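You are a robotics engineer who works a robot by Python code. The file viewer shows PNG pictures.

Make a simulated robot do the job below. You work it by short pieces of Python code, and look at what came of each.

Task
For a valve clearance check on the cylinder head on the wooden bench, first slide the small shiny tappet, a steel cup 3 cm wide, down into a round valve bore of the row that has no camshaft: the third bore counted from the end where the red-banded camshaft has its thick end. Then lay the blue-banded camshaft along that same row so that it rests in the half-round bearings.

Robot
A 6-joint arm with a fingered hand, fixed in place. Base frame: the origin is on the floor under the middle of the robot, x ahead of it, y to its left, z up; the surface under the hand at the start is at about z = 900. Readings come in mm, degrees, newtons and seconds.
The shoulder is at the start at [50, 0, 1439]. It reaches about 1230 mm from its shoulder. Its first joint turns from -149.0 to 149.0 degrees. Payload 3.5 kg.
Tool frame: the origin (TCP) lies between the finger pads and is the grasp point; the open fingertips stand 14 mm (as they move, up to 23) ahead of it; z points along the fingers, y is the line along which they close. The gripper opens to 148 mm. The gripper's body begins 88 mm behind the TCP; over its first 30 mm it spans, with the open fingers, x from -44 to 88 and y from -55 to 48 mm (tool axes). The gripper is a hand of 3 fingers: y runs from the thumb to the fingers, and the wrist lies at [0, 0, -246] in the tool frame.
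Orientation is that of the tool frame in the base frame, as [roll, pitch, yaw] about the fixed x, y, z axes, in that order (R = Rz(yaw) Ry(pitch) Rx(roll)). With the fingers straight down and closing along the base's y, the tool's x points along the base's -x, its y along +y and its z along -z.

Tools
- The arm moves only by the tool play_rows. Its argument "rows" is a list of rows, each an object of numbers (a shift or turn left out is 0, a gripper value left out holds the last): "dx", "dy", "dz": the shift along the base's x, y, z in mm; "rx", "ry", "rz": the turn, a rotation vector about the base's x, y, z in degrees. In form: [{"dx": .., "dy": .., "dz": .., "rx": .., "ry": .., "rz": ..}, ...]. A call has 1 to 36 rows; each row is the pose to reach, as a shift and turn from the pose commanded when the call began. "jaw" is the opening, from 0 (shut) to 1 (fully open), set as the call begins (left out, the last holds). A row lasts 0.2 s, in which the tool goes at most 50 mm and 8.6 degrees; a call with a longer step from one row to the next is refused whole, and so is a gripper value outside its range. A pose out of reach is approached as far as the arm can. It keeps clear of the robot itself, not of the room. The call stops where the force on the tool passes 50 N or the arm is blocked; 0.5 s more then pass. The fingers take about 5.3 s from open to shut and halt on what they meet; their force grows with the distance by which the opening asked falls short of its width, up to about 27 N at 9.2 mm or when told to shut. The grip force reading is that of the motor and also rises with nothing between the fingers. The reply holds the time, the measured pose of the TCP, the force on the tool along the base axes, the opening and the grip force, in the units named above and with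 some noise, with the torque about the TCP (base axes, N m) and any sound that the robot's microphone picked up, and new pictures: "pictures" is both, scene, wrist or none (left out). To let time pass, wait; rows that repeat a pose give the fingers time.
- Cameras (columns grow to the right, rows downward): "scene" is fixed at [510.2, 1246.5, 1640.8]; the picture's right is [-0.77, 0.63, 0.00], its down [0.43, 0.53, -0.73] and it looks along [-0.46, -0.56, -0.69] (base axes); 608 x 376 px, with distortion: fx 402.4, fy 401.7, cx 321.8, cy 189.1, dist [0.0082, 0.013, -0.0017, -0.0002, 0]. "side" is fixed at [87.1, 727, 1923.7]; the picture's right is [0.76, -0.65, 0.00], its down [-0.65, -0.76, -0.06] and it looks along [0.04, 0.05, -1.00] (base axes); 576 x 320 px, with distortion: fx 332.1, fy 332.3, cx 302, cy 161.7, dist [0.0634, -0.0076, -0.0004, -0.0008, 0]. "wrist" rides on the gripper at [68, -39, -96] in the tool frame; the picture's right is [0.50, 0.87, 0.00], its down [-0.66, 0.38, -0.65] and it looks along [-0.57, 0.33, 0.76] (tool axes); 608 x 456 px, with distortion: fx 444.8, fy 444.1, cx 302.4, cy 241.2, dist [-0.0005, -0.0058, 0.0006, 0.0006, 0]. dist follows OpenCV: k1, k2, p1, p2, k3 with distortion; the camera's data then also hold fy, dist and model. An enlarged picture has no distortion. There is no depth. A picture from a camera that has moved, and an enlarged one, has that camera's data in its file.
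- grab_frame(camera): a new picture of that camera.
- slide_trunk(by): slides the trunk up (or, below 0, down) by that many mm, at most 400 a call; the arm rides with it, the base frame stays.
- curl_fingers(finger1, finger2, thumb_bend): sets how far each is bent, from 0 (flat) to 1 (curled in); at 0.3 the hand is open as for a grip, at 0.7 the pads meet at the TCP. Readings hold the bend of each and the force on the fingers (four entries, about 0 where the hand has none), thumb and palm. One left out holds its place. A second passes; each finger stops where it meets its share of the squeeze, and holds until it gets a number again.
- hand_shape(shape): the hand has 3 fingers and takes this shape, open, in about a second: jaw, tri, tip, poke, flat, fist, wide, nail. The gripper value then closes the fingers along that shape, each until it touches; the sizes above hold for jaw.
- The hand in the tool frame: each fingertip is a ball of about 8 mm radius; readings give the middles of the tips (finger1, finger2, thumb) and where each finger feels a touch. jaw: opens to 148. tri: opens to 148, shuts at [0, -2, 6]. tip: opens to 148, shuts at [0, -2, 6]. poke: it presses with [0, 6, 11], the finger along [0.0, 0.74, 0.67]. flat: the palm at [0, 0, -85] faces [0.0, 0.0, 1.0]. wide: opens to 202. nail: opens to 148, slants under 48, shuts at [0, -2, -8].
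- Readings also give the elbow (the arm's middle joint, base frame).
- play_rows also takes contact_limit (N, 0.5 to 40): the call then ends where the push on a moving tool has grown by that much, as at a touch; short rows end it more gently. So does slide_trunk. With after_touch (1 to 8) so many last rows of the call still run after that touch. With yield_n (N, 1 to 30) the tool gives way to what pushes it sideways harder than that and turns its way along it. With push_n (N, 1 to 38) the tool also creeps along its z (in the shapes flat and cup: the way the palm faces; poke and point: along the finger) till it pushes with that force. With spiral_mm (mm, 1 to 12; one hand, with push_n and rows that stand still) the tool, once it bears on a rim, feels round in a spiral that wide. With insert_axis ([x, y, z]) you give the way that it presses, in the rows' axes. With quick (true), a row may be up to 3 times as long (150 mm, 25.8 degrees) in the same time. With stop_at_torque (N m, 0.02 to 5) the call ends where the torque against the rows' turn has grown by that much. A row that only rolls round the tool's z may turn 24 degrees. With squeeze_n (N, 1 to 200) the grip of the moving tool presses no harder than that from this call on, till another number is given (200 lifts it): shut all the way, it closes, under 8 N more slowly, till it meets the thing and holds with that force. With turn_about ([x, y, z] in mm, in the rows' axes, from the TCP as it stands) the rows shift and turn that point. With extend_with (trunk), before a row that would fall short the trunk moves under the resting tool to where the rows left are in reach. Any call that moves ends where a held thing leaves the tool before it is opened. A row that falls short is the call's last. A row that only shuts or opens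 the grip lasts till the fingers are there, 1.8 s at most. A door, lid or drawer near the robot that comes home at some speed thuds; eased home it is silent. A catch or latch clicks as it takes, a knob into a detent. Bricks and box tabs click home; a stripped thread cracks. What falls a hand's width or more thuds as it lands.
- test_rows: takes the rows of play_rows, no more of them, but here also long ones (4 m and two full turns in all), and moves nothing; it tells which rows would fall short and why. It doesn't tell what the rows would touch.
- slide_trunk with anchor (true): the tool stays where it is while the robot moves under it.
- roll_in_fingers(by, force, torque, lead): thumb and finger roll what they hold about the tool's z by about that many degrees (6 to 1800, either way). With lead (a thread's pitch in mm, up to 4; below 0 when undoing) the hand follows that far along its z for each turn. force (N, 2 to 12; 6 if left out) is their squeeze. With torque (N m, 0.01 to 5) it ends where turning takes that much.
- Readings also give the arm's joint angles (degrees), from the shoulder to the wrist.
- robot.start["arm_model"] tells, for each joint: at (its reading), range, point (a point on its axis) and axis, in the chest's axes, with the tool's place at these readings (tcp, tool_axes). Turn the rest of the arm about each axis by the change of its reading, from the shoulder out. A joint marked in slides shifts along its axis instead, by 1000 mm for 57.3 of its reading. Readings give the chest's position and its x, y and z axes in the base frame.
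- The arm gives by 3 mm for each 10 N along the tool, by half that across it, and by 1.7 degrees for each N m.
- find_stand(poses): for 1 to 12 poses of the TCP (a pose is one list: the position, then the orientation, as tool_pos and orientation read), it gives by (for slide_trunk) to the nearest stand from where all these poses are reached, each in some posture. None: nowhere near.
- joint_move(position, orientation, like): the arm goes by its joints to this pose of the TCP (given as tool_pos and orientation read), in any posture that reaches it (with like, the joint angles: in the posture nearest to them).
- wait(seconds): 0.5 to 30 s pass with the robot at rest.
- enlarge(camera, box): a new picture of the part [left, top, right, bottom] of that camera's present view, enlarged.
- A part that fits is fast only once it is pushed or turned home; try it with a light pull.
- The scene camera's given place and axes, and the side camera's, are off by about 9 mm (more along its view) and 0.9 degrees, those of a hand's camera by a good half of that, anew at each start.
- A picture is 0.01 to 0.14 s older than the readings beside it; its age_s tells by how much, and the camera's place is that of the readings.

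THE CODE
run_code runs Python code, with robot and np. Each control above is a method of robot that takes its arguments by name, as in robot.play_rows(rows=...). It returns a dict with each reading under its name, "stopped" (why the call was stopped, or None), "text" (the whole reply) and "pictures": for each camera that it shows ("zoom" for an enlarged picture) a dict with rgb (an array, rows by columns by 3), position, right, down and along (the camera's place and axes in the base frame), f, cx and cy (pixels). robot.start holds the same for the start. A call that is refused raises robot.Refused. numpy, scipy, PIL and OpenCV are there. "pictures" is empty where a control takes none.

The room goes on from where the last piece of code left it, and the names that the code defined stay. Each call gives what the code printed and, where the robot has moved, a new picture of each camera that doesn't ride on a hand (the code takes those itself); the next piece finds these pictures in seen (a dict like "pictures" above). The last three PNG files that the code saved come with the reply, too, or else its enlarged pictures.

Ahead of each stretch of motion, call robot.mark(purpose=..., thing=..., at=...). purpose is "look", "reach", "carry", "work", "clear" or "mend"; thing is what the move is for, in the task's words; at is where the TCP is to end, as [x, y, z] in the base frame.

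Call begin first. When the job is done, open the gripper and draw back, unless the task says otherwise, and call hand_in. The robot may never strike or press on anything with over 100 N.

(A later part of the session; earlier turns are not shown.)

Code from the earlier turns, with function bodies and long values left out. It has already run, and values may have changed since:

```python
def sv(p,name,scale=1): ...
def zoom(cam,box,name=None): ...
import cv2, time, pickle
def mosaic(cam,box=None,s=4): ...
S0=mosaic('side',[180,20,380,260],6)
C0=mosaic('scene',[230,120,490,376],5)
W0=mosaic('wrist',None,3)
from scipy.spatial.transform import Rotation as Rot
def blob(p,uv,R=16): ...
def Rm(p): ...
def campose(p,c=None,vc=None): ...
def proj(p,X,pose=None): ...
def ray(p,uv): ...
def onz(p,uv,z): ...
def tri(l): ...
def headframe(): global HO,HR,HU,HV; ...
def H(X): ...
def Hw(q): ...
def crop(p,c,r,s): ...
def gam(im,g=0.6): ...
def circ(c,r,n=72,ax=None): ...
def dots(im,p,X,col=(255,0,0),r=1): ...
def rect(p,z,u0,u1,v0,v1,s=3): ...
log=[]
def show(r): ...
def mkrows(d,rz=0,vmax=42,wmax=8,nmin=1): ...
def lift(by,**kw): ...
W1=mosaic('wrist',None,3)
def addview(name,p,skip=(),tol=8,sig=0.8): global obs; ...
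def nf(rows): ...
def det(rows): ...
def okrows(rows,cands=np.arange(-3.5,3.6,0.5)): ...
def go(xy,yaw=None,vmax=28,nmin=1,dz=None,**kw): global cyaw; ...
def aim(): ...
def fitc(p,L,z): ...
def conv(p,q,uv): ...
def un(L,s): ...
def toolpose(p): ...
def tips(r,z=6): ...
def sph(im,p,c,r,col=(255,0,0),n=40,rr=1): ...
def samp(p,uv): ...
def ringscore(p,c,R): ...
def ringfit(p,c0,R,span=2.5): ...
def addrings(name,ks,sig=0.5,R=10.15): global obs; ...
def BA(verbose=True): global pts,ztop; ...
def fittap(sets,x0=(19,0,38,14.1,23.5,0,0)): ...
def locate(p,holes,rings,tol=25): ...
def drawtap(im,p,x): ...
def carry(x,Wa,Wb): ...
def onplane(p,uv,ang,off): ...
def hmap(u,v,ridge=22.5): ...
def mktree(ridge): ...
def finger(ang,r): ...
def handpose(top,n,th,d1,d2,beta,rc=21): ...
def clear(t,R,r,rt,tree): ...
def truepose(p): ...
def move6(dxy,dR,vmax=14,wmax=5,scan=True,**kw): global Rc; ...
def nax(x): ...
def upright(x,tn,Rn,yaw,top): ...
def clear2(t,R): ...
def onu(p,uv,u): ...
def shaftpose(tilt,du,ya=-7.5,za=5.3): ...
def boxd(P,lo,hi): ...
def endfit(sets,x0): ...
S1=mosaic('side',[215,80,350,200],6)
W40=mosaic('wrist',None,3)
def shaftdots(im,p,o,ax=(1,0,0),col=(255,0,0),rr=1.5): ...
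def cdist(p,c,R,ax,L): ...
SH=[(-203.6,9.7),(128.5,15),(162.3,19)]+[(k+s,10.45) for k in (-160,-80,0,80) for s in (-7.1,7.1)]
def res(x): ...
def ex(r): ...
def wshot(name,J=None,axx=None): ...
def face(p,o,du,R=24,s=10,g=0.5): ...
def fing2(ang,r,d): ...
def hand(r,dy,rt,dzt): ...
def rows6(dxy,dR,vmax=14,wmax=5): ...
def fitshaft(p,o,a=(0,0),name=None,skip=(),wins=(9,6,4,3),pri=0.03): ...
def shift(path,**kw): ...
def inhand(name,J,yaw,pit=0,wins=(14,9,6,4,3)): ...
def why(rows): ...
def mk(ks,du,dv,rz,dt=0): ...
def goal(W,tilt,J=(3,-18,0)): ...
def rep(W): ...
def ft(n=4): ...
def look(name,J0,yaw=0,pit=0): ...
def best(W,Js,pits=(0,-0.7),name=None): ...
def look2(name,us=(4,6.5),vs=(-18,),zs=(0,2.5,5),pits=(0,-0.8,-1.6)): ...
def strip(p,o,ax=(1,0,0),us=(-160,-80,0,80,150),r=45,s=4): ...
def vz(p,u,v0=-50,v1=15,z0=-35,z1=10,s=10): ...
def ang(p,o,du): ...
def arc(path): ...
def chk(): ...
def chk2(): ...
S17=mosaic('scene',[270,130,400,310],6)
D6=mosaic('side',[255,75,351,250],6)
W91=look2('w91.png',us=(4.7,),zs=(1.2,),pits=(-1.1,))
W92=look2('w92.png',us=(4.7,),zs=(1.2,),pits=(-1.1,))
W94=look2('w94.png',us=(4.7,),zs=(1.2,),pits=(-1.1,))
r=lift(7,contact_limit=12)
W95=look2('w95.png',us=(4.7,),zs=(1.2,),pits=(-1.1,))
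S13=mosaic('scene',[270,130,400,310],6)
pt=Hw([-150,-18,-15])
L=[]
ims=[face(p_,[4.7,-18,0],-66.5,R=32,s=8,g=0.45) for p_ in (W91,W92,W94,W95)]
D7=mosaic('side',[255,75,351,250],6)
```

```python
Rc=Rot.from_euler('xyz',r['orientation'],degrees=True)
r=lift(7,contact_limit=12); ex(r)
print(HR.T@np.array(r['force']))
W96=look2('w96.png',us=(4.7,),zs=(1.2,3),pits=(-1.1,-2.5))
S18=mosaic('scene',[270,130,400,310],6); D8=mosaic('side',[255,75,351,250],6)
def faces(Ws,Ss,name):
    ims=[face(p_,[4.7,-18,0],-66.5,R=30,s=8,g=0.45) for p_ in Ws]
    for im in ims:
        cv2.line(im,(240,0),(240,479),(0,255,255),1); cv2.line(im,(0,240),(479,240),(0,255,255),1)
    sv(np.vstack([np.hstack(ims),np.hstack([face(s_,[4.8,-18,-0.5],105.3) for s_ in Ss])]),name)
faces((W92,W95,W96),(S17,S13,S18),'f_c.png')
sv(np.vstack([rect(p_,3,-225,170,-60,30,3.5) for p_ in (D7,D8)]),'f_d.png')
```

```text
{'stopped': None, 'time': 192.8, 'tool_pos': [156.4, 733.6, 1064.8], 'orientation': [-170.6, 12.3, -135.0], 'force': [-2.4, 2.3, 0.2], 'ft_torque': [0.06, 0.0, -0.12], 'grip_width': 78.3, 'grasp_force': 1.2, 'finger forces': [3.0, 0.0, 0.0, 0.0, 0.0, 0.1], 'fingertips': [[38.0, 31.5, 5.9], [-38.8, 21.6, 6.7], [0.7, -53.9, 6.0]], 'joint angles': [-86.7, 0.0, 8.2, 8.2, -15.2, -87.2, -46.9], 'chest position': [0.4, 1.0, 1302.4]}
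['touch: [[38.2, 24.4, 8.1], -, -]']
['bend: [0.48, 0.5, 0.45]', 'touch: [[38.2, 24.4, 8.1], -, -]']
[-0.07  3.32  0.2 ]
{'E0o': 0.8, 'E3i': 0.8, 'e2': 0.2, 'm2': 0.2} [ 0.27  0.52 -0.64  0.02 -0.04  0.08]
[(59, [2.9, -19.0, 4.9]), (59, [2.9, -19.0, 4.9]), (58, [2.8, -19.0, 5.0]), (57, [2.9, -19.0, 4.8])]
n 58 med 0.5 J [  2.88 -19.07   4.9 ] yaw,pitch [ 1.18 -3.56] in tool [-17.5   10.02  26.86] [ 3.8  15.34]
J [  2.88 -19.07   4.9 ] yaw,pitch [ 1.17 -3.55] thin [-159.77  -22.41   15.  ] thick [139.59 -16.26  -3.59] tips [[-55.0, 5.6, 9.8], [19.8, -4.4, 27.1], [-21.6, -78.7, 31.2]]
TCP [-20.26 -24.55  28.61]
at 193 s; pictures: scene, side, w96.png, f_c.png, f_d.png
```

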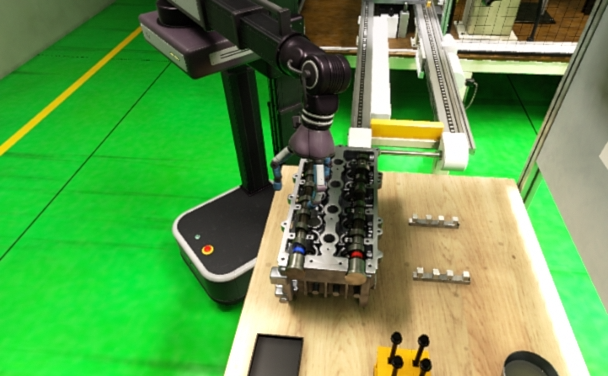

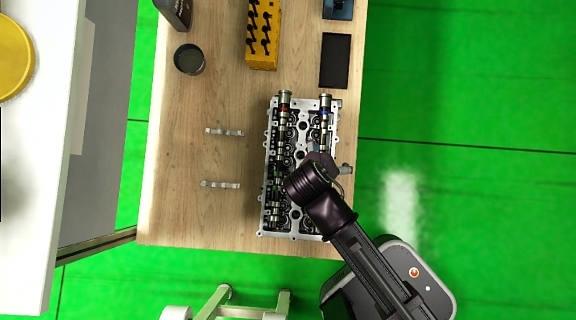

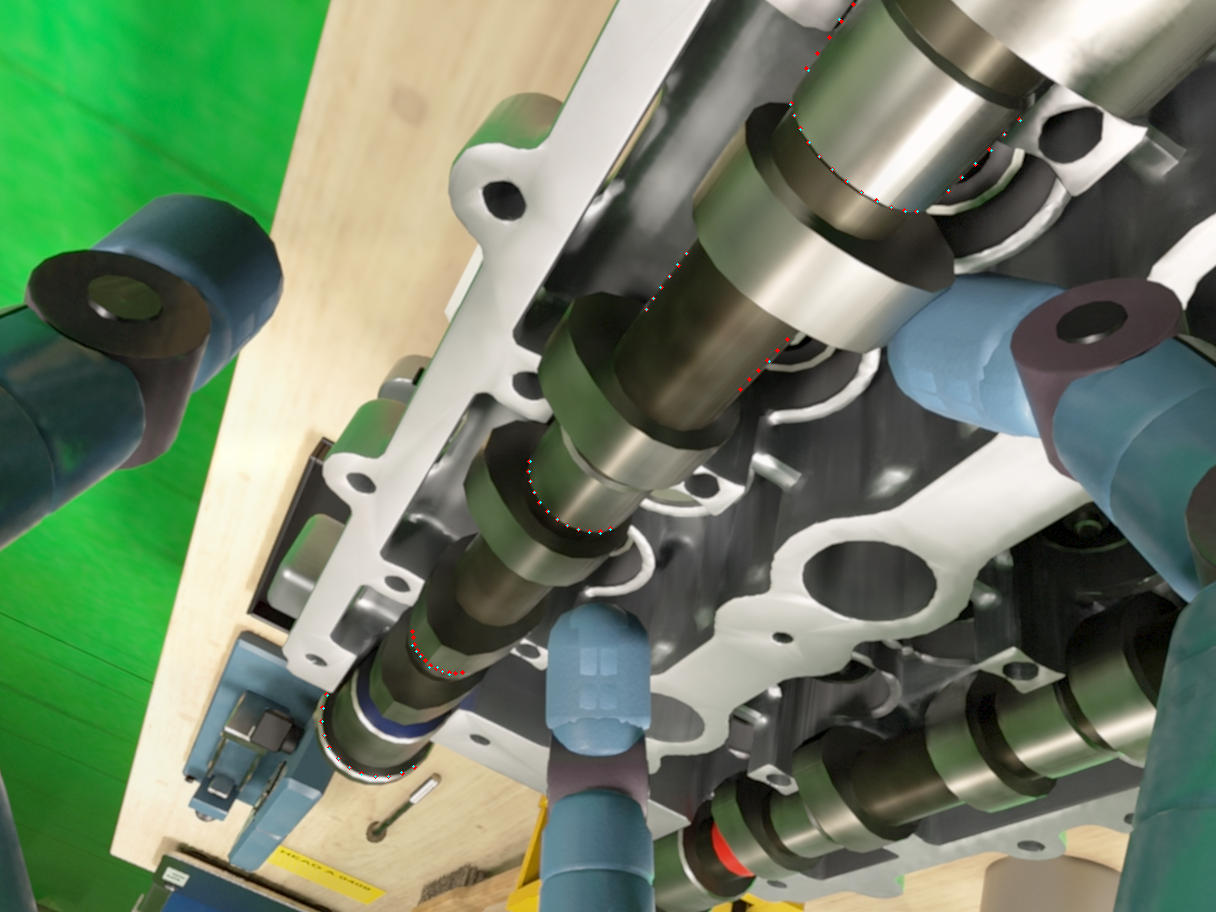

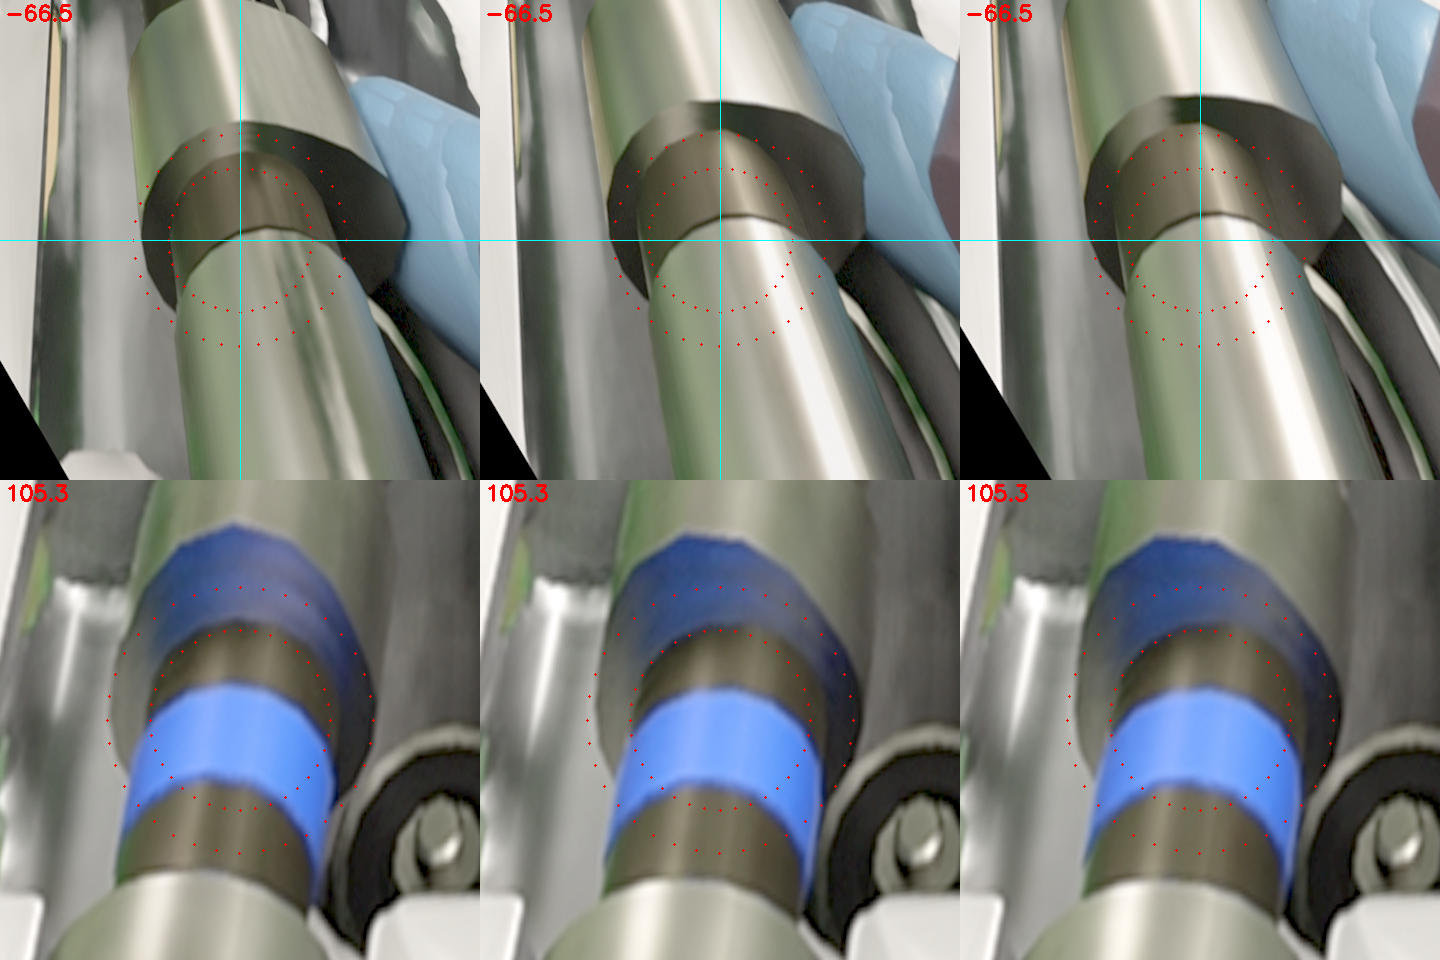

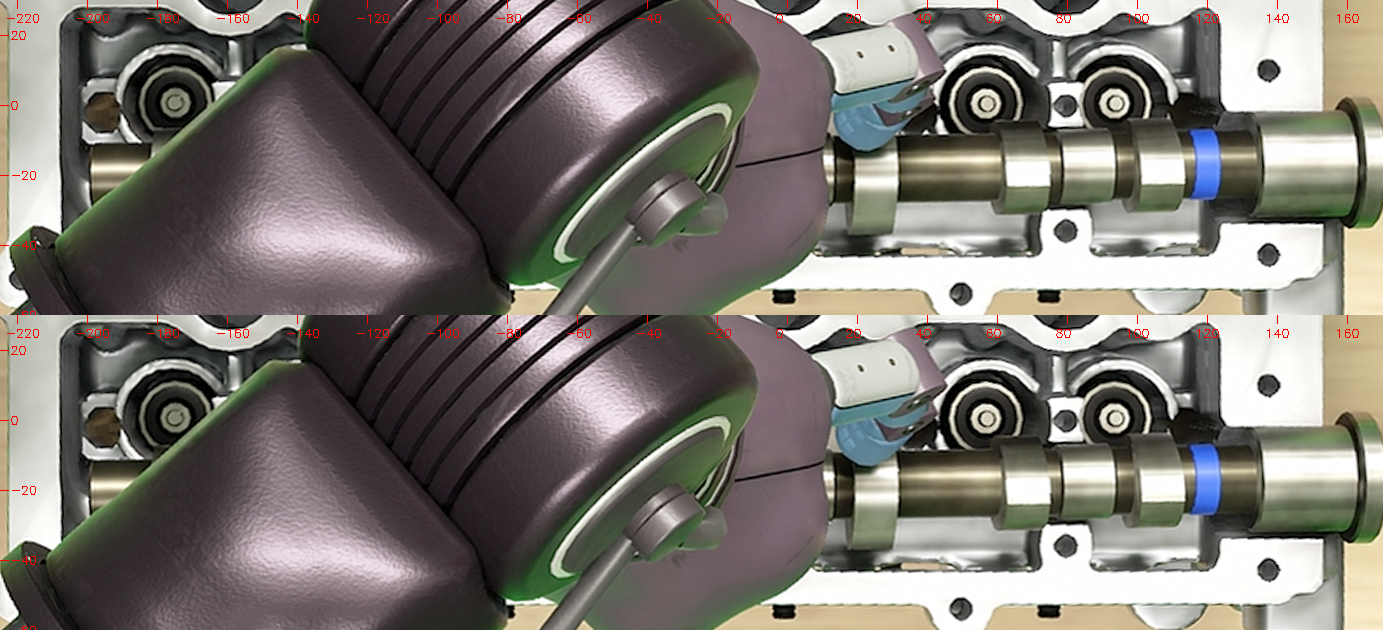

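```python
r=shift([(0,2),(0,5),(0,8.5),(0,11),(0,12)],contact_limit=6)
print(HR.T@np.array(r['force']))
W97=look2('w97.png',us=(4.7,),zs=(-1,1.2,3),pits=(0,-1.1,-2.5))
S19=mosaic('scene',[270,130,400,310],6); D9=mosaic('side',[255,75,351,250],6)
faces((W92,W96,W97),(S17,S18,S19),'f_e.png')
sv(np.vstack([rect(p_,3,-225,170,-60,30,3.5) for p_ in (D6,D8,D9)]),'f_f.png')
```

```text
ok [-2.  -1.5 -1.  -0.5  0.   0.5  1.   1.5  2. ] dz 0.0 rows 5
{'stopped': None, 'time': 194.5, 'tool_pos': [149.4, 741.5, 1065.2], 'orientation': [-170.5, 12.1, -134.8], 'force': [0.0, 0.2, 0.0], 'ft_torque': [0.03, 0.02, 0.0], 'grip_width': 72.6, 'grasp_force': 0.1, 'finger forces': [0.0, 0.0, 0.0, 0.1, 0.0, 0.0], 'fingertips': [[35.2, 25.7, 6.3], [-38.8, 21.6, 6.7], [0.7, -53.9, 6.0]], 'joint angles': [-87.3, 0.0, 8.4, 8.4, -15.2, -87.4, -46.5], 'chest position': [-0.8, 0.4, 1301.4]}
["joints allow a turn about the tool's z of: [210.0, -120.0]"]
['bend: [0.51, 0.5, 0.45]']
[0.14 0.14 0.  ]
{'E0o': 0.5, 'E1i': 0.4, 'e2': 0.4, 'm2': 0.7, 'ring4': 0.3} [-0.92 -0.09  0.82  0.02 -0.08  0.04]
[(63, [3.0, -17.7, 3.4]), (63, [3.0, -17.7, 3.4]), (63, [3.1, -17.7, 3.3]), (62, [3.0, -17.7, 3.3])]
n 61 med 0.52 J [  3.06 -17.7    3.31] yaw,pitch [ 0.19 -2.81] in tool [-16.63   1.08  30.81] [ 2.51 14.64]
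J [  3.06 -17.7    3.31] yaw,pitch [ 0.18 -2.81] thin [-159.75  -18.23   11.3 ] thick [139.89 -17.26  -3.41] tips [[-51.9, 10.5, 12.0], [20.3, 6.5, 28.0], [-20.9, -67.9, 32.4]]
TCP [-19.68 -13.75  29.67]
at 194 s; pictures: scene, side, w97.png, f_e.png, f_f.png
```

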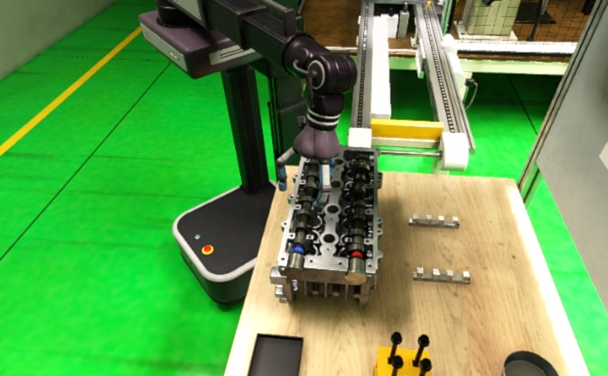

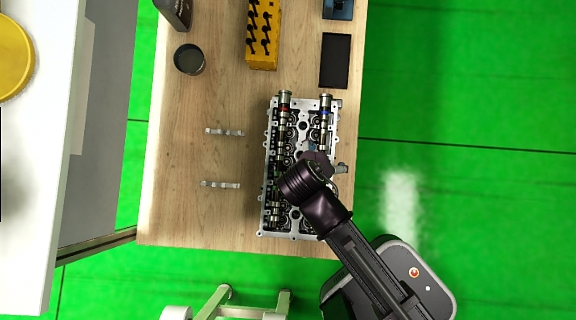

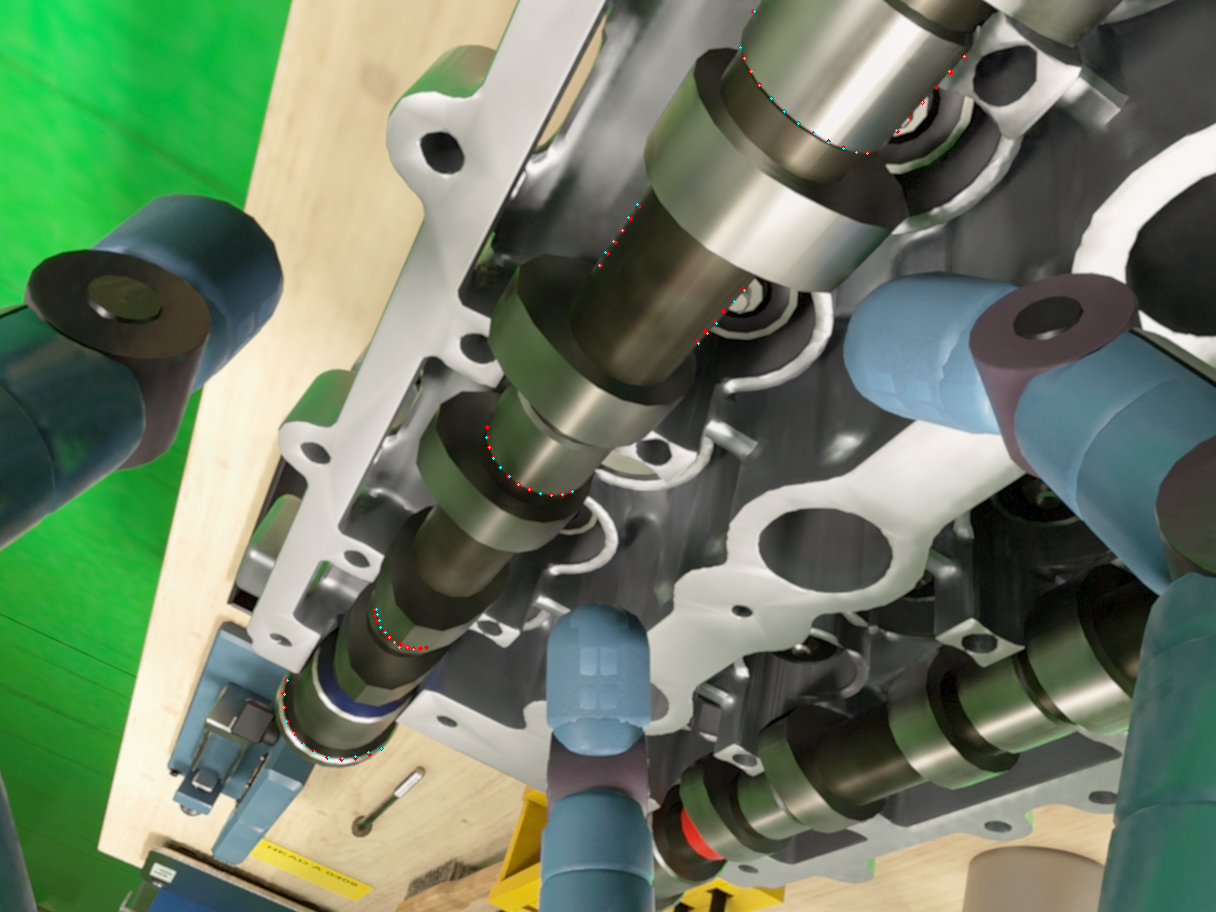

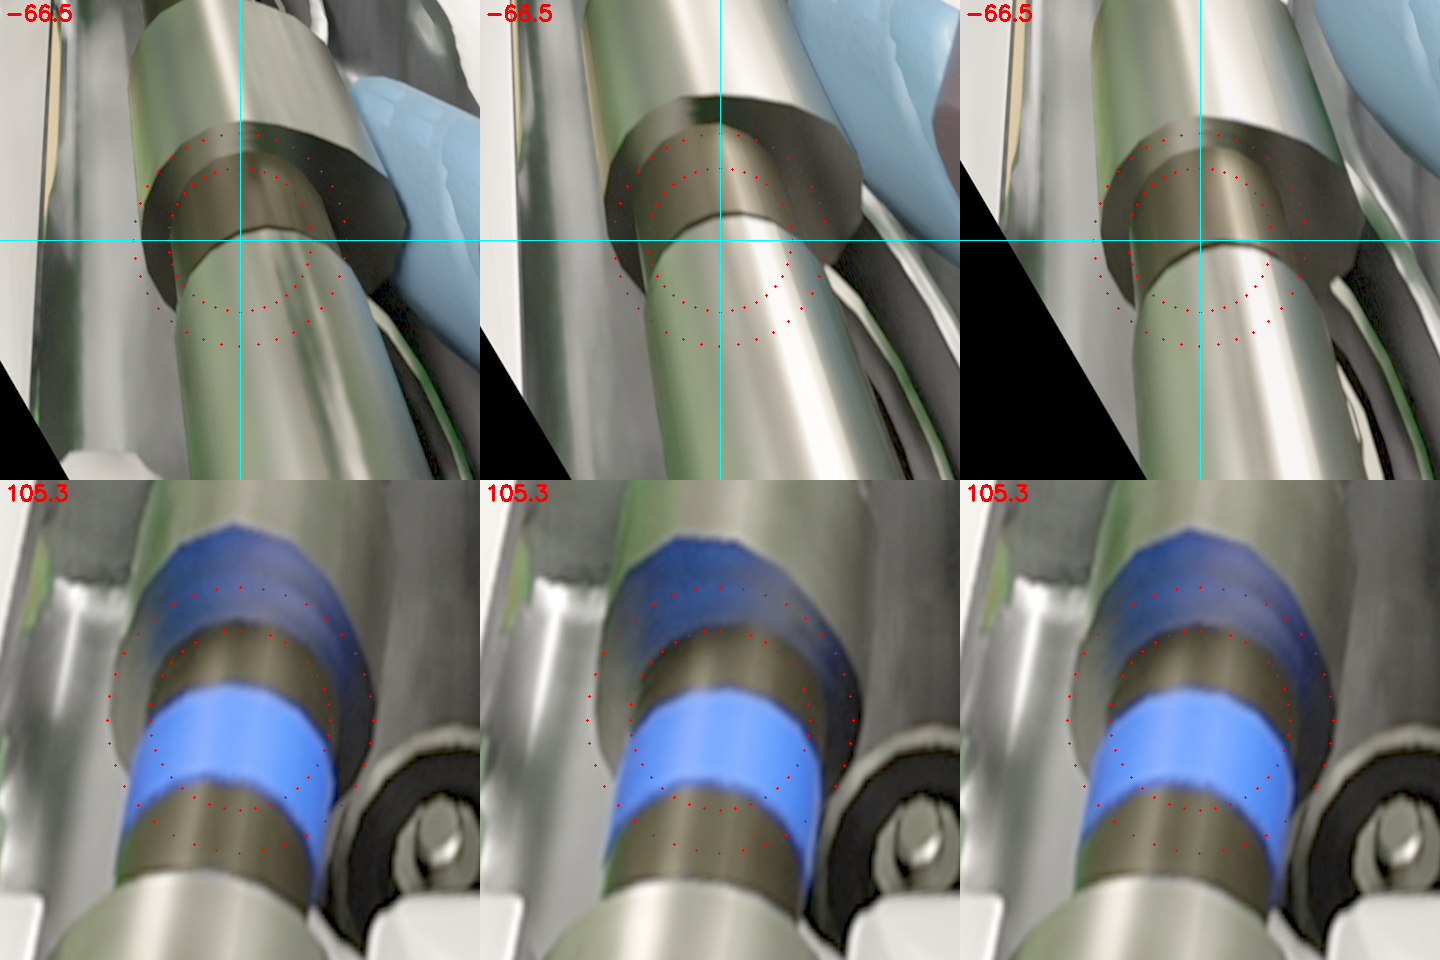

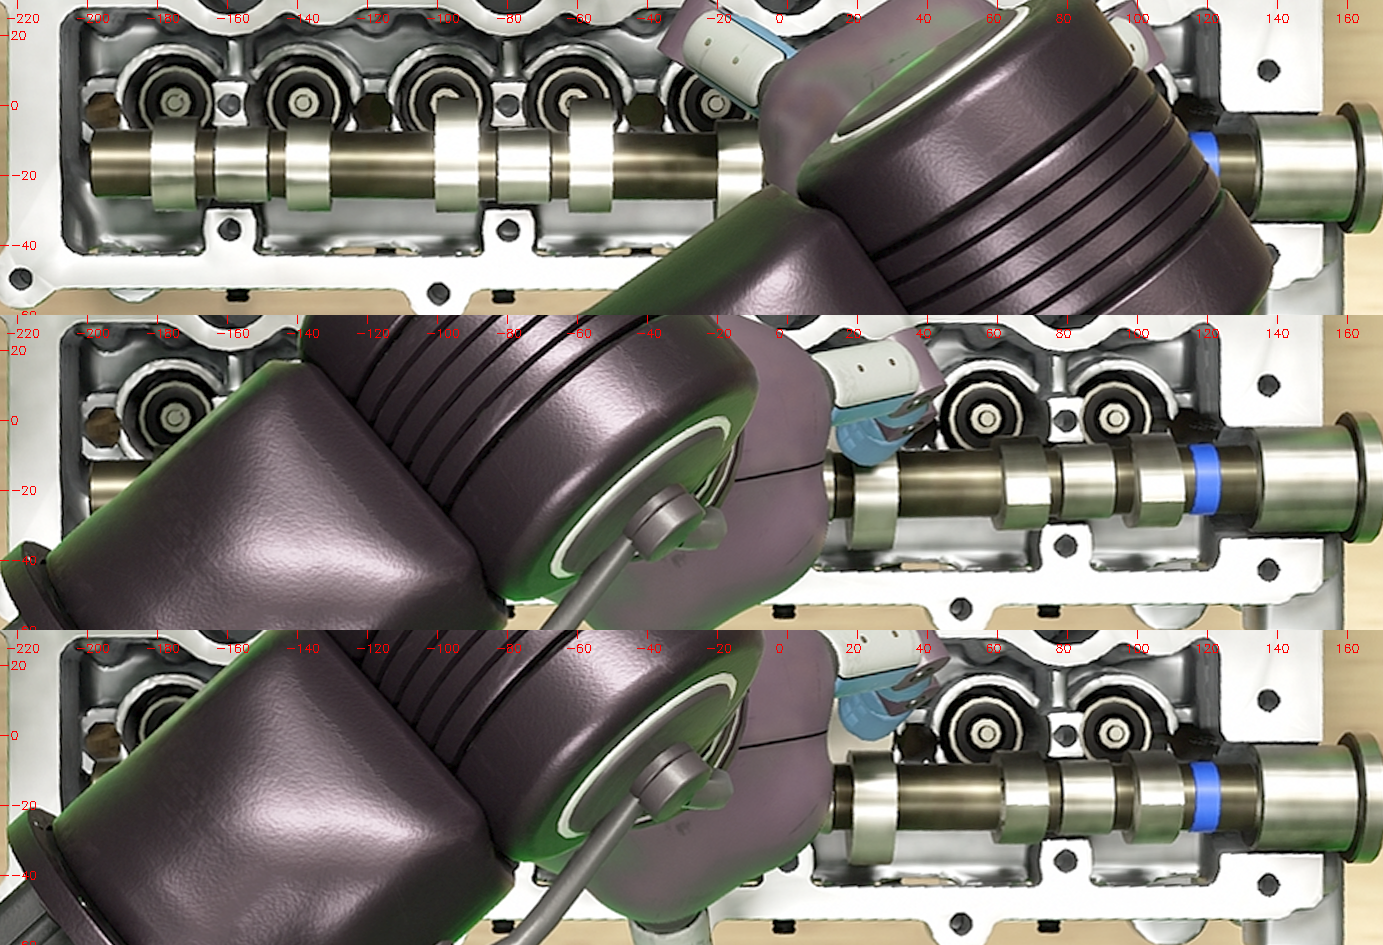

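```python
names=['S7_','S8_','S9_','S10','S11','S14','S15','S16','S17','S18','S19']
cols=[]
for k in names:
    p_=globals()[k]
    a_=[strip(p_,[4.8,-18,0],us=(u_,),r=45,s=2) for u_ in (-200,-160,-80,0,160)]
    f_=cv2.resize(face(p_,[4.8,-18,-0.5],105.3),(a_[0].shape[1],)*2,interpolation=cv2.INTER_AREA)
    c_=np.vstack(a_+[f_]); cv2.putText(c_,k,(5,20),0,0.7,(255,255,0),2); cols.append(c_)
sv(np.hstack(cols[:6]),'h_a.png',1.2); sv(np.hstack(cols[5:]),'h_b.png',1.2)
```

```text
at 194 s; pictures: h_a.png, h_b.png
```

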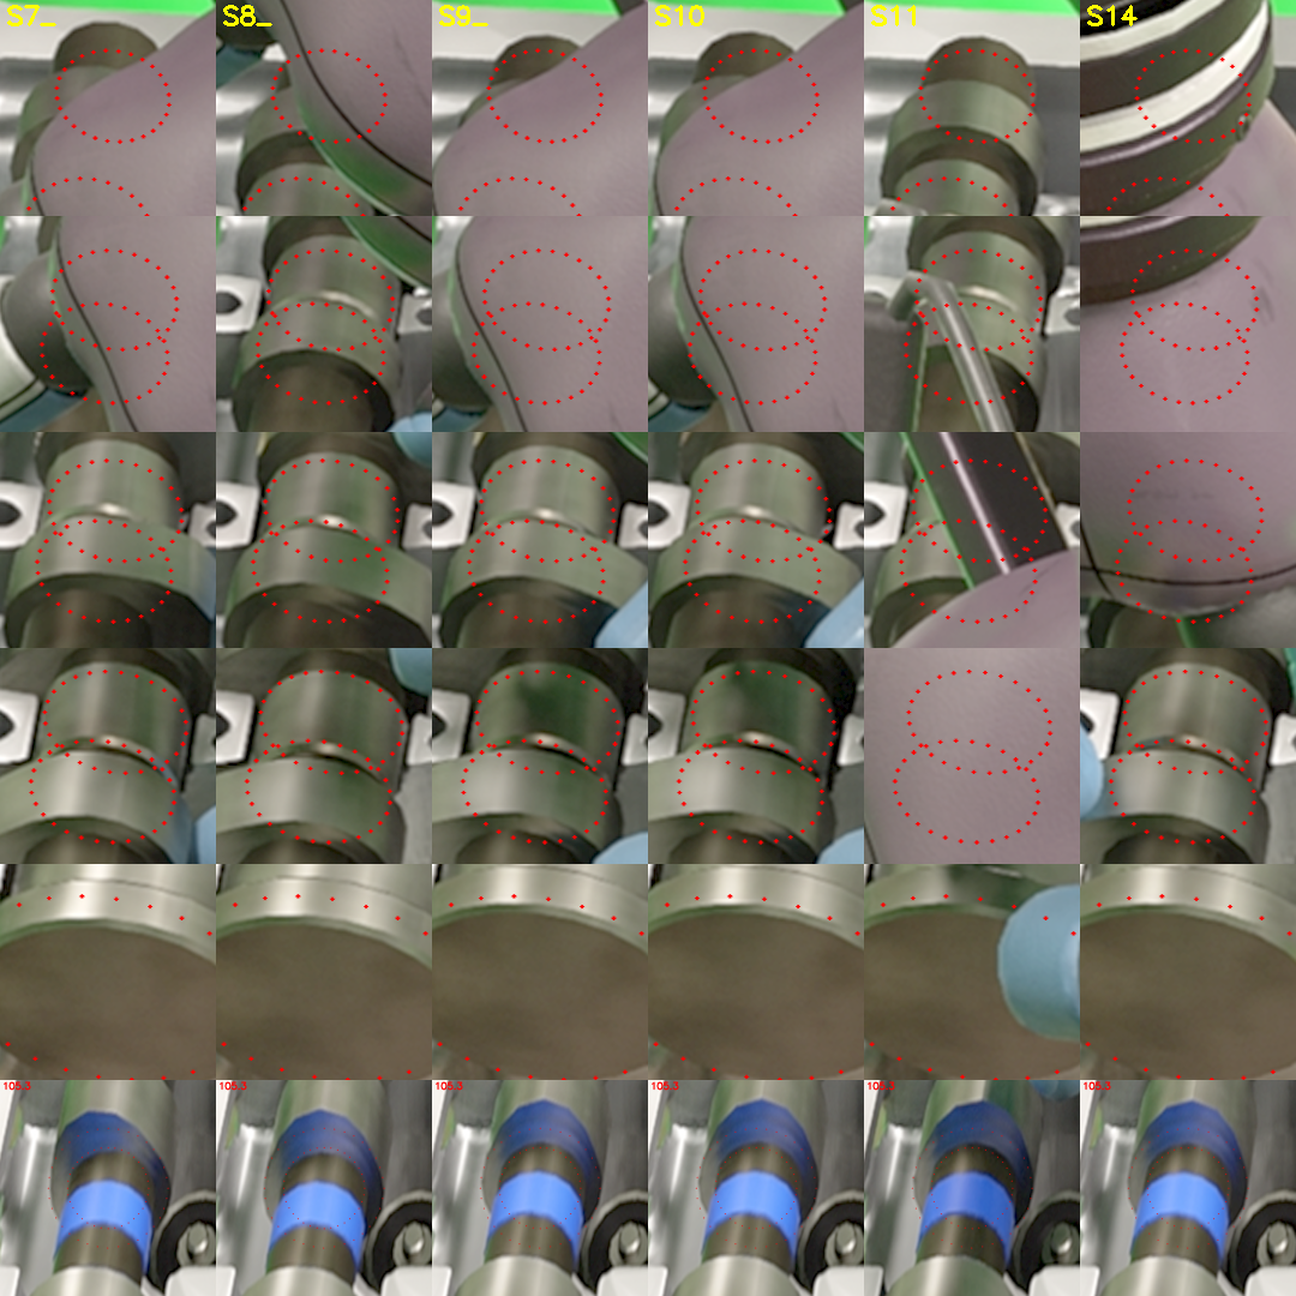

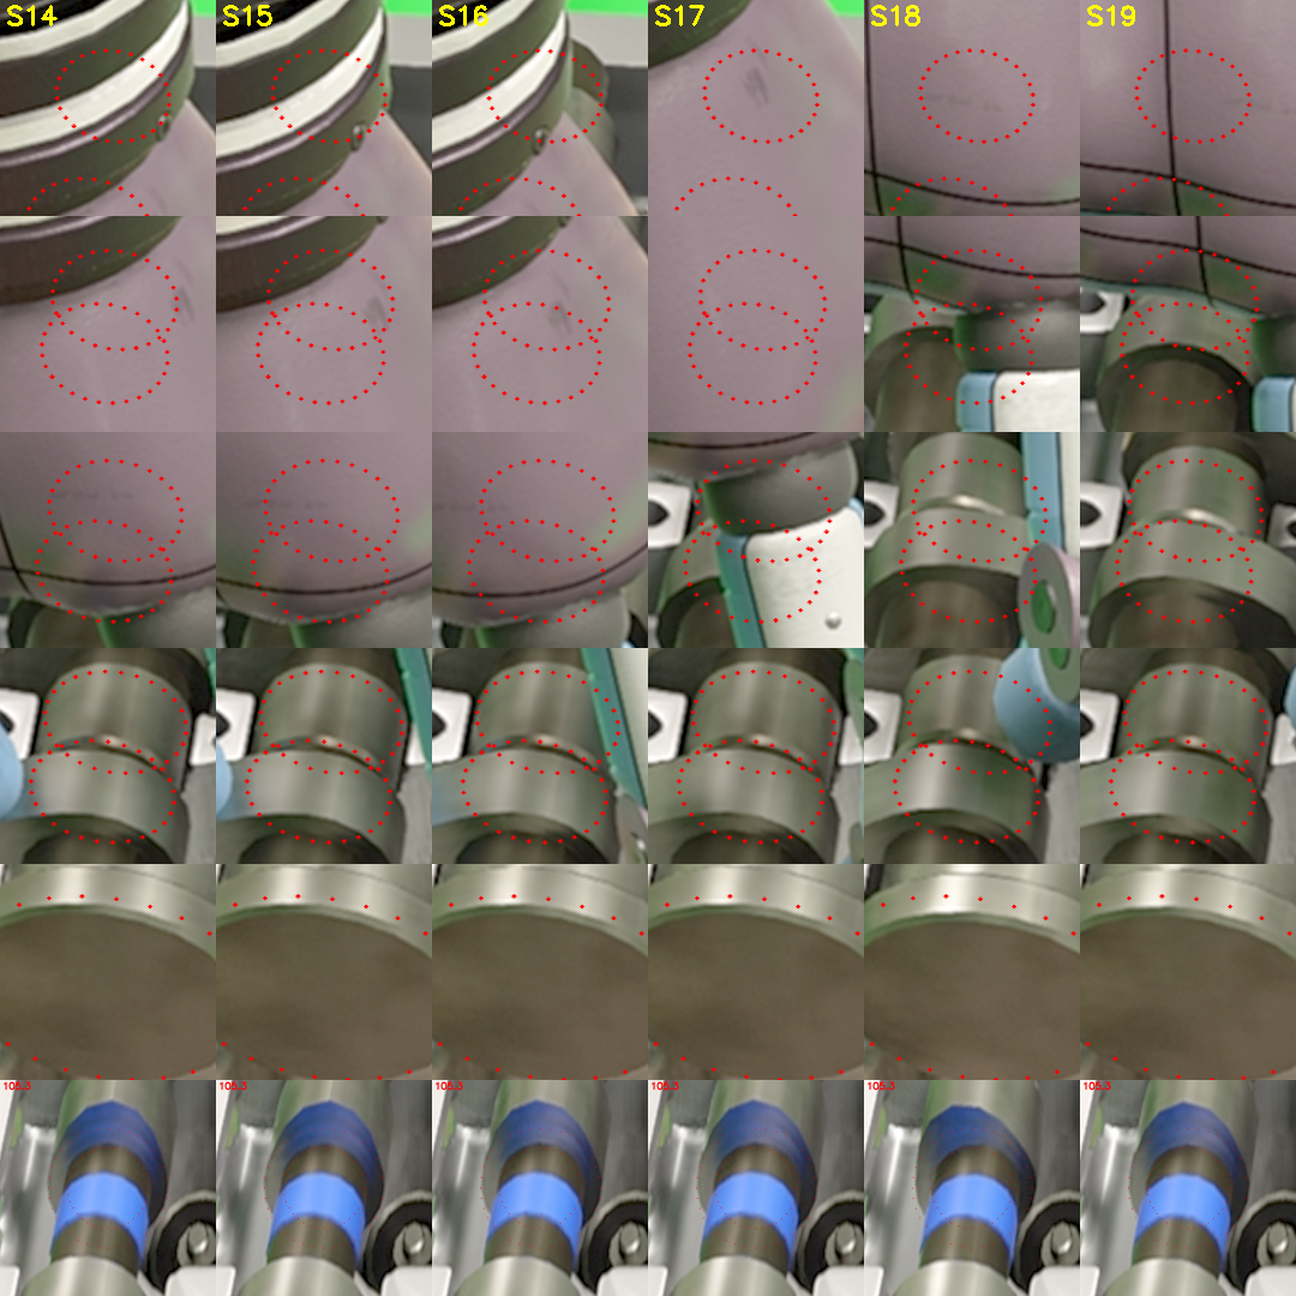

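```python
top=rect(S0,0,-225,180,-60,140,3.4)
sv(top,'g_a.png')
for k in ('S0','S1','D1'):
    print(k,globals()[k]['rgb'].shape,globals()[k].get('cam'))
sv(gam(W40['rgb'],0.7),'g_b.png',0.6)
sv(gam(S1['rgb'],0.7),'g_c.png')
```

```text
S0 (1440, 1200, 3) side
S1 (720, 810, 3) side
D1 (1020, 570, 3) side
at 194 s; pictures: g_a.png, g_b.png, g_c.png
```

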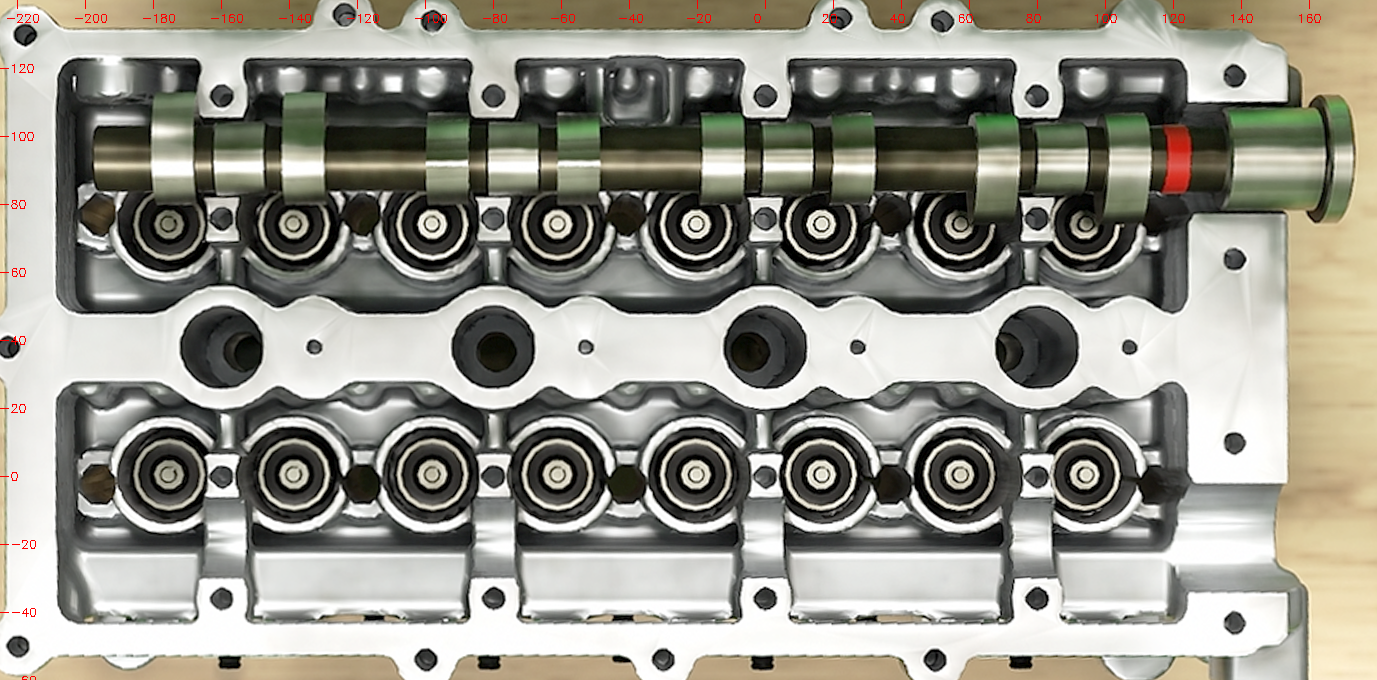

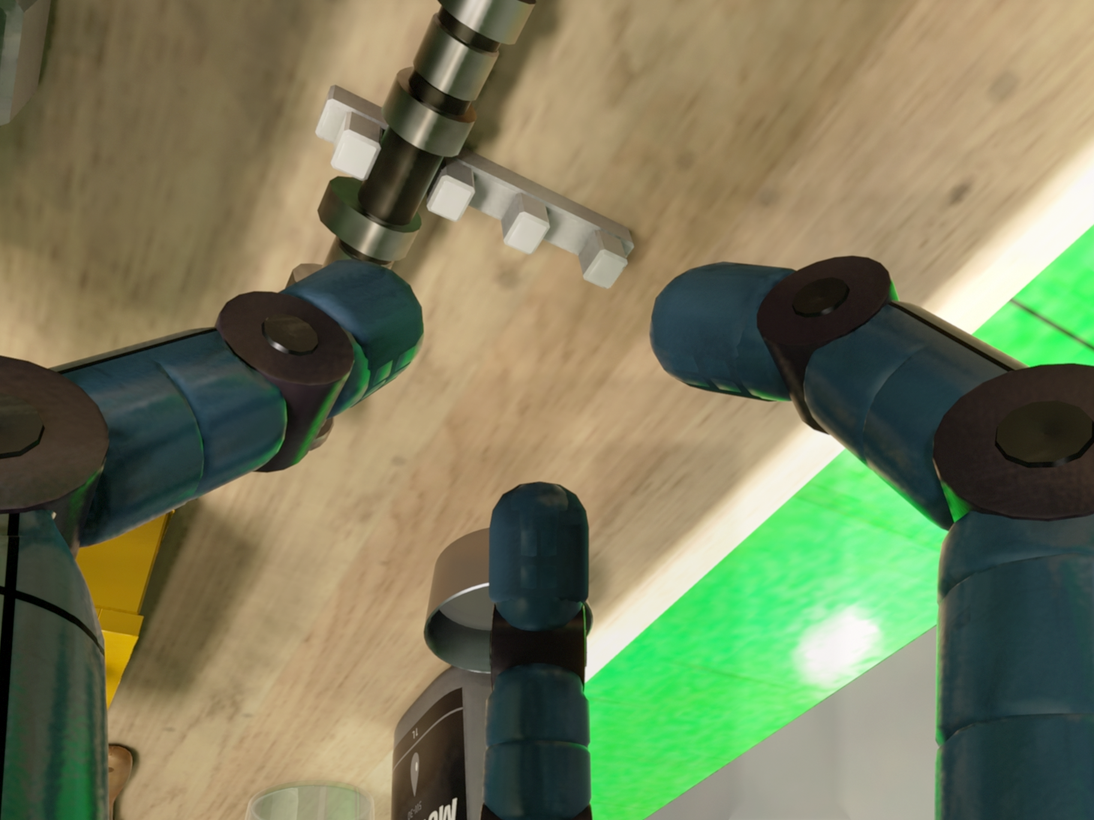

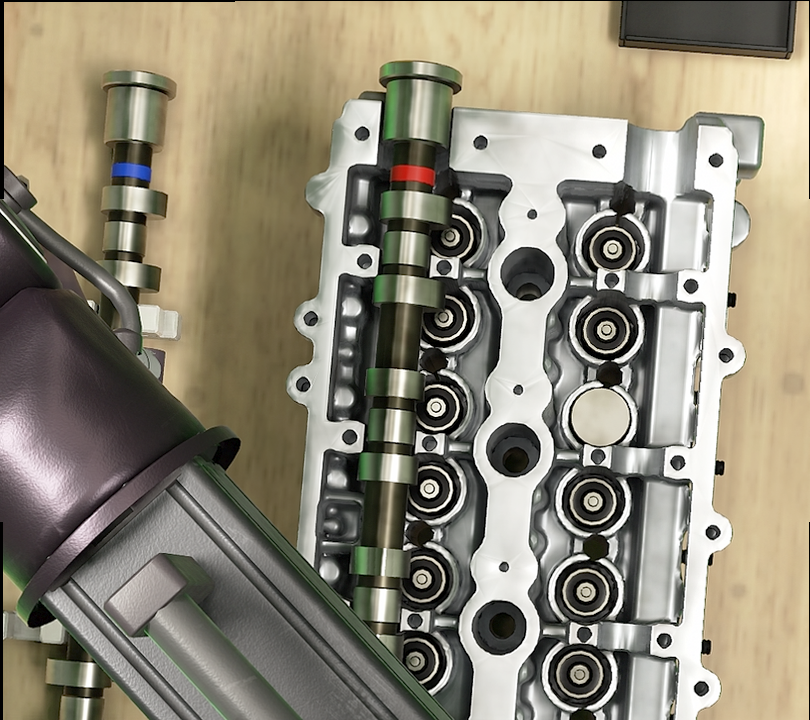

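```python
print(SH)
for i,r_ in enumerate(log):
    if 78<r_['time']<152:
        t_=[l for l in r_['text'].split('\n') if l.startswith(('touch',))]
        print(i,r_['time'],np.round(H(np.array(r_['tool_pos'])),0).tolist(),r_['orientation'],'F',np.round(HR.T@np.array(r_['force']),1).tolist(),r_['finger forces'][:2],r_['finger forces'][4],np.round(r_['fingertips']).astype(int).tolist(),(r_['stopped'] or '')[:12])
sv(rect(D9,0,100,200,-70,35,10),'i_a.png')
```

```text
[(-203.6, 9.7), (128.5, 15), (162.3, 19), (-167.1, 10.45), (-152.9, 10.45), (-87.1, 10.45), (-72.9, 10.45), (-7.1, 10.45), (7.1, 10.45), (72.9, 10.45), (87.1, 10.45)]
55 78.6 [15.0, 253.0, -94.0] [172.2, 0.0, -135.3] F [0.1, 1.1, -10.1] [0.1, 0.0] 21.8 [[10, 9, 3], [1, 5, 3], [0, -24, 5]] 
56 79.4 [14.0, 256.0, -106.0] [172.0, -0.1, -135.1] F [1.0, 2.4, 0.9] [0.0, 0.0] 23.0 [[10, 10, 2], [1, 6, 2], [0, -24, 5]] 
57 81.0 [15.0, 252.0, -109.0] [172.4, 0.1, -135.2] F [-0.8, -2.4, -0.3] [0.0, 2.8] 0.0 [[39, 22, 6], [-38, 25, 7], [0, -32, 6]] 
58 82.4 [3.0, 247.0, -109.0] [172.4, -0.1, -135.2] F [0.2, 0.6, 0.9] [0.1, 0.1] 0.0 [[39, 22, 6], [-39, 22, 6], [0, -33, 6]] 
59 83.9 [4.0, 241.0, -110.0] [172.7, 0.0, -135.1] F [-1.6, -8.1, -0.2] [8.7, 8.9] 26.4 [[39, 25, 7], [-39, 25, 5], [0, -12, 7]] 
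60 85.2 [3.0, 246.0, -90.0] [172.3, 0.0, -135.1] F [0.4, -0.1, 0.2] [0.0, 0.1] 0.1 [[38, 23, 6], [-39, 21, 6], [0, 0, 1]] the held thi
61 85.8 [2.0, 246.0, -85.0] [172.3, 0.0, -135.1] F [0.1, 0.6, 0.2] [0.0, 0.1] 0.0 [[38, 23, 6], [-39, 21, 6], [0, -4, 4]] 
62 87.7 [1.0, 251.0, -83.0] [-170.3, -0.1, -135.1] F [-0.6, -1.0, 0.8] [0.0, 0.0] 0.0 [[38, 21, 6], [-37, 21, 6], [1, -45, 6]] 
63 90.5 [1.0, 250.0, -113.0] [-170.3, 0.0, -135.1] F [-0.9, -1.2, -0.4] [0.0, 1.8] 0.0 [[38, 21, 6], [-36, 20, 6], [1, -45, 6]] 
64 92.0 [3.0, 245.0, -112.0] [-170.1, 0.0, -135.3] F [-3.3, -14.0, 0.6] [1.6, 1.7] 17.3 [[38, 23, 6], [-38, 25, 7], [0, -14, 5]] 
65 93.6 [-7.0, 243.0, -114.0] [-170.4, 0.0, -135.1] F [-0.1, 3.3, -0.3] [1.9, 1.1] 0.3 [[36, 24, 6], [-37, 25, 6], [0, -14, 5]] 
66 95.7 [-2.0, 243.0, -112.0] [-170.4, 0.1, -134.4] F [-4.7, 5.0, -0.8] [1.7, 4.8] 0.0 [[41, 25, 6], [-47, 29, 6], [0, -44, 6]] 
67 102.7 [1.0, 239.0, -113.0] [-170.2, 0.1, -135.6] F [0.0, 1.0, 0.6] [12.0, 7.5] 17.7 [[39, 26, 6], [-31, 27, 5], [0, -9, 7]] 
68 103.8 [-5.0, 238.0, -114.0] [-170.4, 0.1, -135.8] F [3.8, 3.5, -0.1] [12.4, 6.9] 17.2 [[39, 26, 7], [-31, 28, 5], [0, -7, 7]] 
69 105.3 [-6.0, 240.0, -113.0] [-170.5, 0.1, -135.4] F [0.6, 5.3, -2.3] [5.4, 0.0] 0.0 [[40, 26, 6], [-38, 32, 5], [0, -14, 7]] 
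70 107.3 [-6.0, 237.0, -114.0] [-170.2, 0.2, -135.5] F [0.8, 1.8, -0.3] [8.5, 0.2] 5.9 [[39, 27, 6], [-38, 31, 6], [0, -8, 6]] 
71 108.3 [-6.0, 234.0, -114.0] [-170.2, 0.0, -135.6] F [-0.6, -2.5, -0.1] [11.2, 3.0] 15.8 [[39, 30, 7], [-38, 33, 5], [0, -4, 4]] 
72 110.3 [-6.0, 235.0, -114.0] [-170.2, 0.1, -135.6] F [0.3, -2.0, -0.1] [11.1, 2.9] 16.0 [[39, 30, 7], [-38, 33, 5], [1, -5, 5]] 
73 111.1 [-6.0, 235.0, -114.0] [-170.2, 0.0, -136.5] F [-0.5, 1.8, 0.0] [3.4, 5.8] 8.0 [[40, 30, 7], [-38, 33, 6], [0, -5, 4]] 
74 112.0 [-6.0, 233.0, -113.0] [-170.0, -0.1, -136.5] F [-1.0, 0.1, -1.4] [3.8, 7.7] 9.9 [[40, 31, 7], [-38, 34, 5], [0, -4, 3]] 
75 114.1 [-8.0, 246.0, -114.0] [-171.2, -0.4, -135.3] F [-3.6, -5.0, 0.8] [0.0, 7.5] 0.0 [[47, 27, 6], [-52, 28, 7], [0, -46, 6]] 
76 121.5 [-6.0, 248.0, -113.0] [-171.2, -0.4, -135.0] F [0.3, -0.4, -0.1] [0.0, 0.0] 0.1 [[42, 24, 6], [-37, 20, 6], [0, -28, 6]] 
77 122.5 [-6.0, 248.0, -113.0] [-171.2, -0.4, -135.0] F [-0.8, -0.5, 0.0] [0.0, 0.0] 0.0 [[42, 24, 6], [-42, 25, 6], [0, -28, 6]] 
78 123.7 [-5.0, 242.0, -114.0] [-171.2, -0.4, -134.8] F [-1.6, 4.7, -0.3] [2.1, 3.3] 0.0 [[40, 24, 6], [-42, 25, 6], [0, -28, 6]] 
79 124.7 [-4.0, 239.0, -115.0] [-171.1, -0.3, -135.1] F [-3.3, -1.6, 0.3] [7.7, 9.0] 16.7 [[38, 26, 7], [-38, 26, 5], [0, -9, 8]] 
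80 125.8 [-5.0, 241.0, -99.0] [-171.3, -0.4, -135.0] F [0.0, 0.4, -10.8] [7.5, 9.1] 15.9 [[39, 27, 6], [-37, 27, 6], [0, -9, 8]] 
81 127.8 [-5.0, 241.0, -99.0] [-171.2, -0.2, -135.0] F [-0.4, 0.5, -9.3] [7.7, 9.2] 15.8 [[39, 27, 6], [-37, 27, 6], [0, -9, 8]] 
82 130.1 [-4.0, 241.0, 50.0] [-171.2, -0.2, -135.0] F [-0.4, 0.6, -10.1] [7.6, 9.1] 15.9 [[39, 27, 6], [-37, 27, 6], [0, -9, 8]] 
83 136.0 [-18.0, -28.0, 75.0] [-152.1, 1.1, -134.5] F [0.9, 0.1, -9.5] [8.3, 10.5] 14.8 [[39, 27, 6], [-38, 28, 7], [0, -8, 6]] 
84 137.1 [-17.0, -28.0, 25.0] [-152.1, 1.1, -134.3] F [-0.3, 0.8, -9.4] [8.3, 10.5] 14.8 [[39, 27, 6], [-38, 28, 7], [0, -8, 6]] 
85 138.0 [-18.0, -25.0, 26.0] [-151.9, 1.4, -134.9] F [0.8, 0.2, -9.8] [8.2, 10.5] 14.7 [[39, 27, 6], [-38, 28, 7], [0, -8, 6]] 
86 140.2 [-18.0, -26.0, 9.0] [-152.0, 1.3, -134.9] F [0.1, -0.7, -9.3] [7.1, 9.4] 12.4 [[39, 28, 5], [-38, 28, 7], [0, -8, 6]] the force on
87 141.2 [-17.0, -26.0, 8.0] [-151.9, 1.2, -134.8] F [-0.1, -2.7, -8.9] [4.3, 8.3] 10.2 [[39, 31, 4], [-40, 31, 7], [0, -6, 4]] 
88 142.1 [-18.0, -27.0, 7.0] [-152.0, 1.3, -135.0] F [0.7, 3.7, -5.9] [11.2, 11.9] 17.0 [[39, 27, 7], [-38, 28, 6], [0, -8, 4]] 
89 142.8 [-19.0, -27.0, 5.0] [-151.8, 1.3, -135.0] F [2.1, 3.5, 4.5] [10.4, 11.6] 18.9 [[37, 23, 7], [-38, 27, 5], [-1, -9, 5]] 
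90 144.8 [-19.0, -27.0, 4.0] [-151.8, 1.3, -135.0] F [2.5, 2.6, 4.0] [10.5, 11.5] 19.0 [[37, 23, 7], [-38, 27, 5], [-1, -9, 5]] 
91 145.8 [-17.0, -24.0, 3.0] [-152.2, 1.4, -134.5] F [5.3, 7.1, -2.5] [7.3, 7.8] 0.1 [[39, 21, 5], [-40, 19, 5], [0, -26, 5]] 
92 147.6 [-19.0, -21.0, 3.0] [-152.2, 1.3, -134.5] F [-0.4, -1.9, 3.5] [1.9, 2.2] 0.0 [[38, 29, 8], [-40, 27, 8], [0, -25, 6]] 
93 148.6 [-19.0, -16.0, 8.0] [-152.2, 1.6, -134.6] F [-1.5, 5.0, -1.1] [2.1, 4.0] 0.0 [[42, 26, 6], [-43, 23, 7], [0, -25, 6]] 
94 149.9 [-19.0, -13.0, 7.0] [-152.2, 1.7, -134.9] F [-0.6, 0.8, 0.2] [4.1, 0.4] 0.0 [[39, 25, 7], [-36, 23, 7], [0, -25, 6]] 
95 150.6 [-18.0, -13.0, 9.0] [-152.2, 1.4, -135.0] F [0.6, 2.6, -1.8] [2.9, 0.0] 0.0 [[39, 20, 4], [-38, 22, 6], [0, -25, 6]] the held thi
at 194 s; pictures: i_a.png
```

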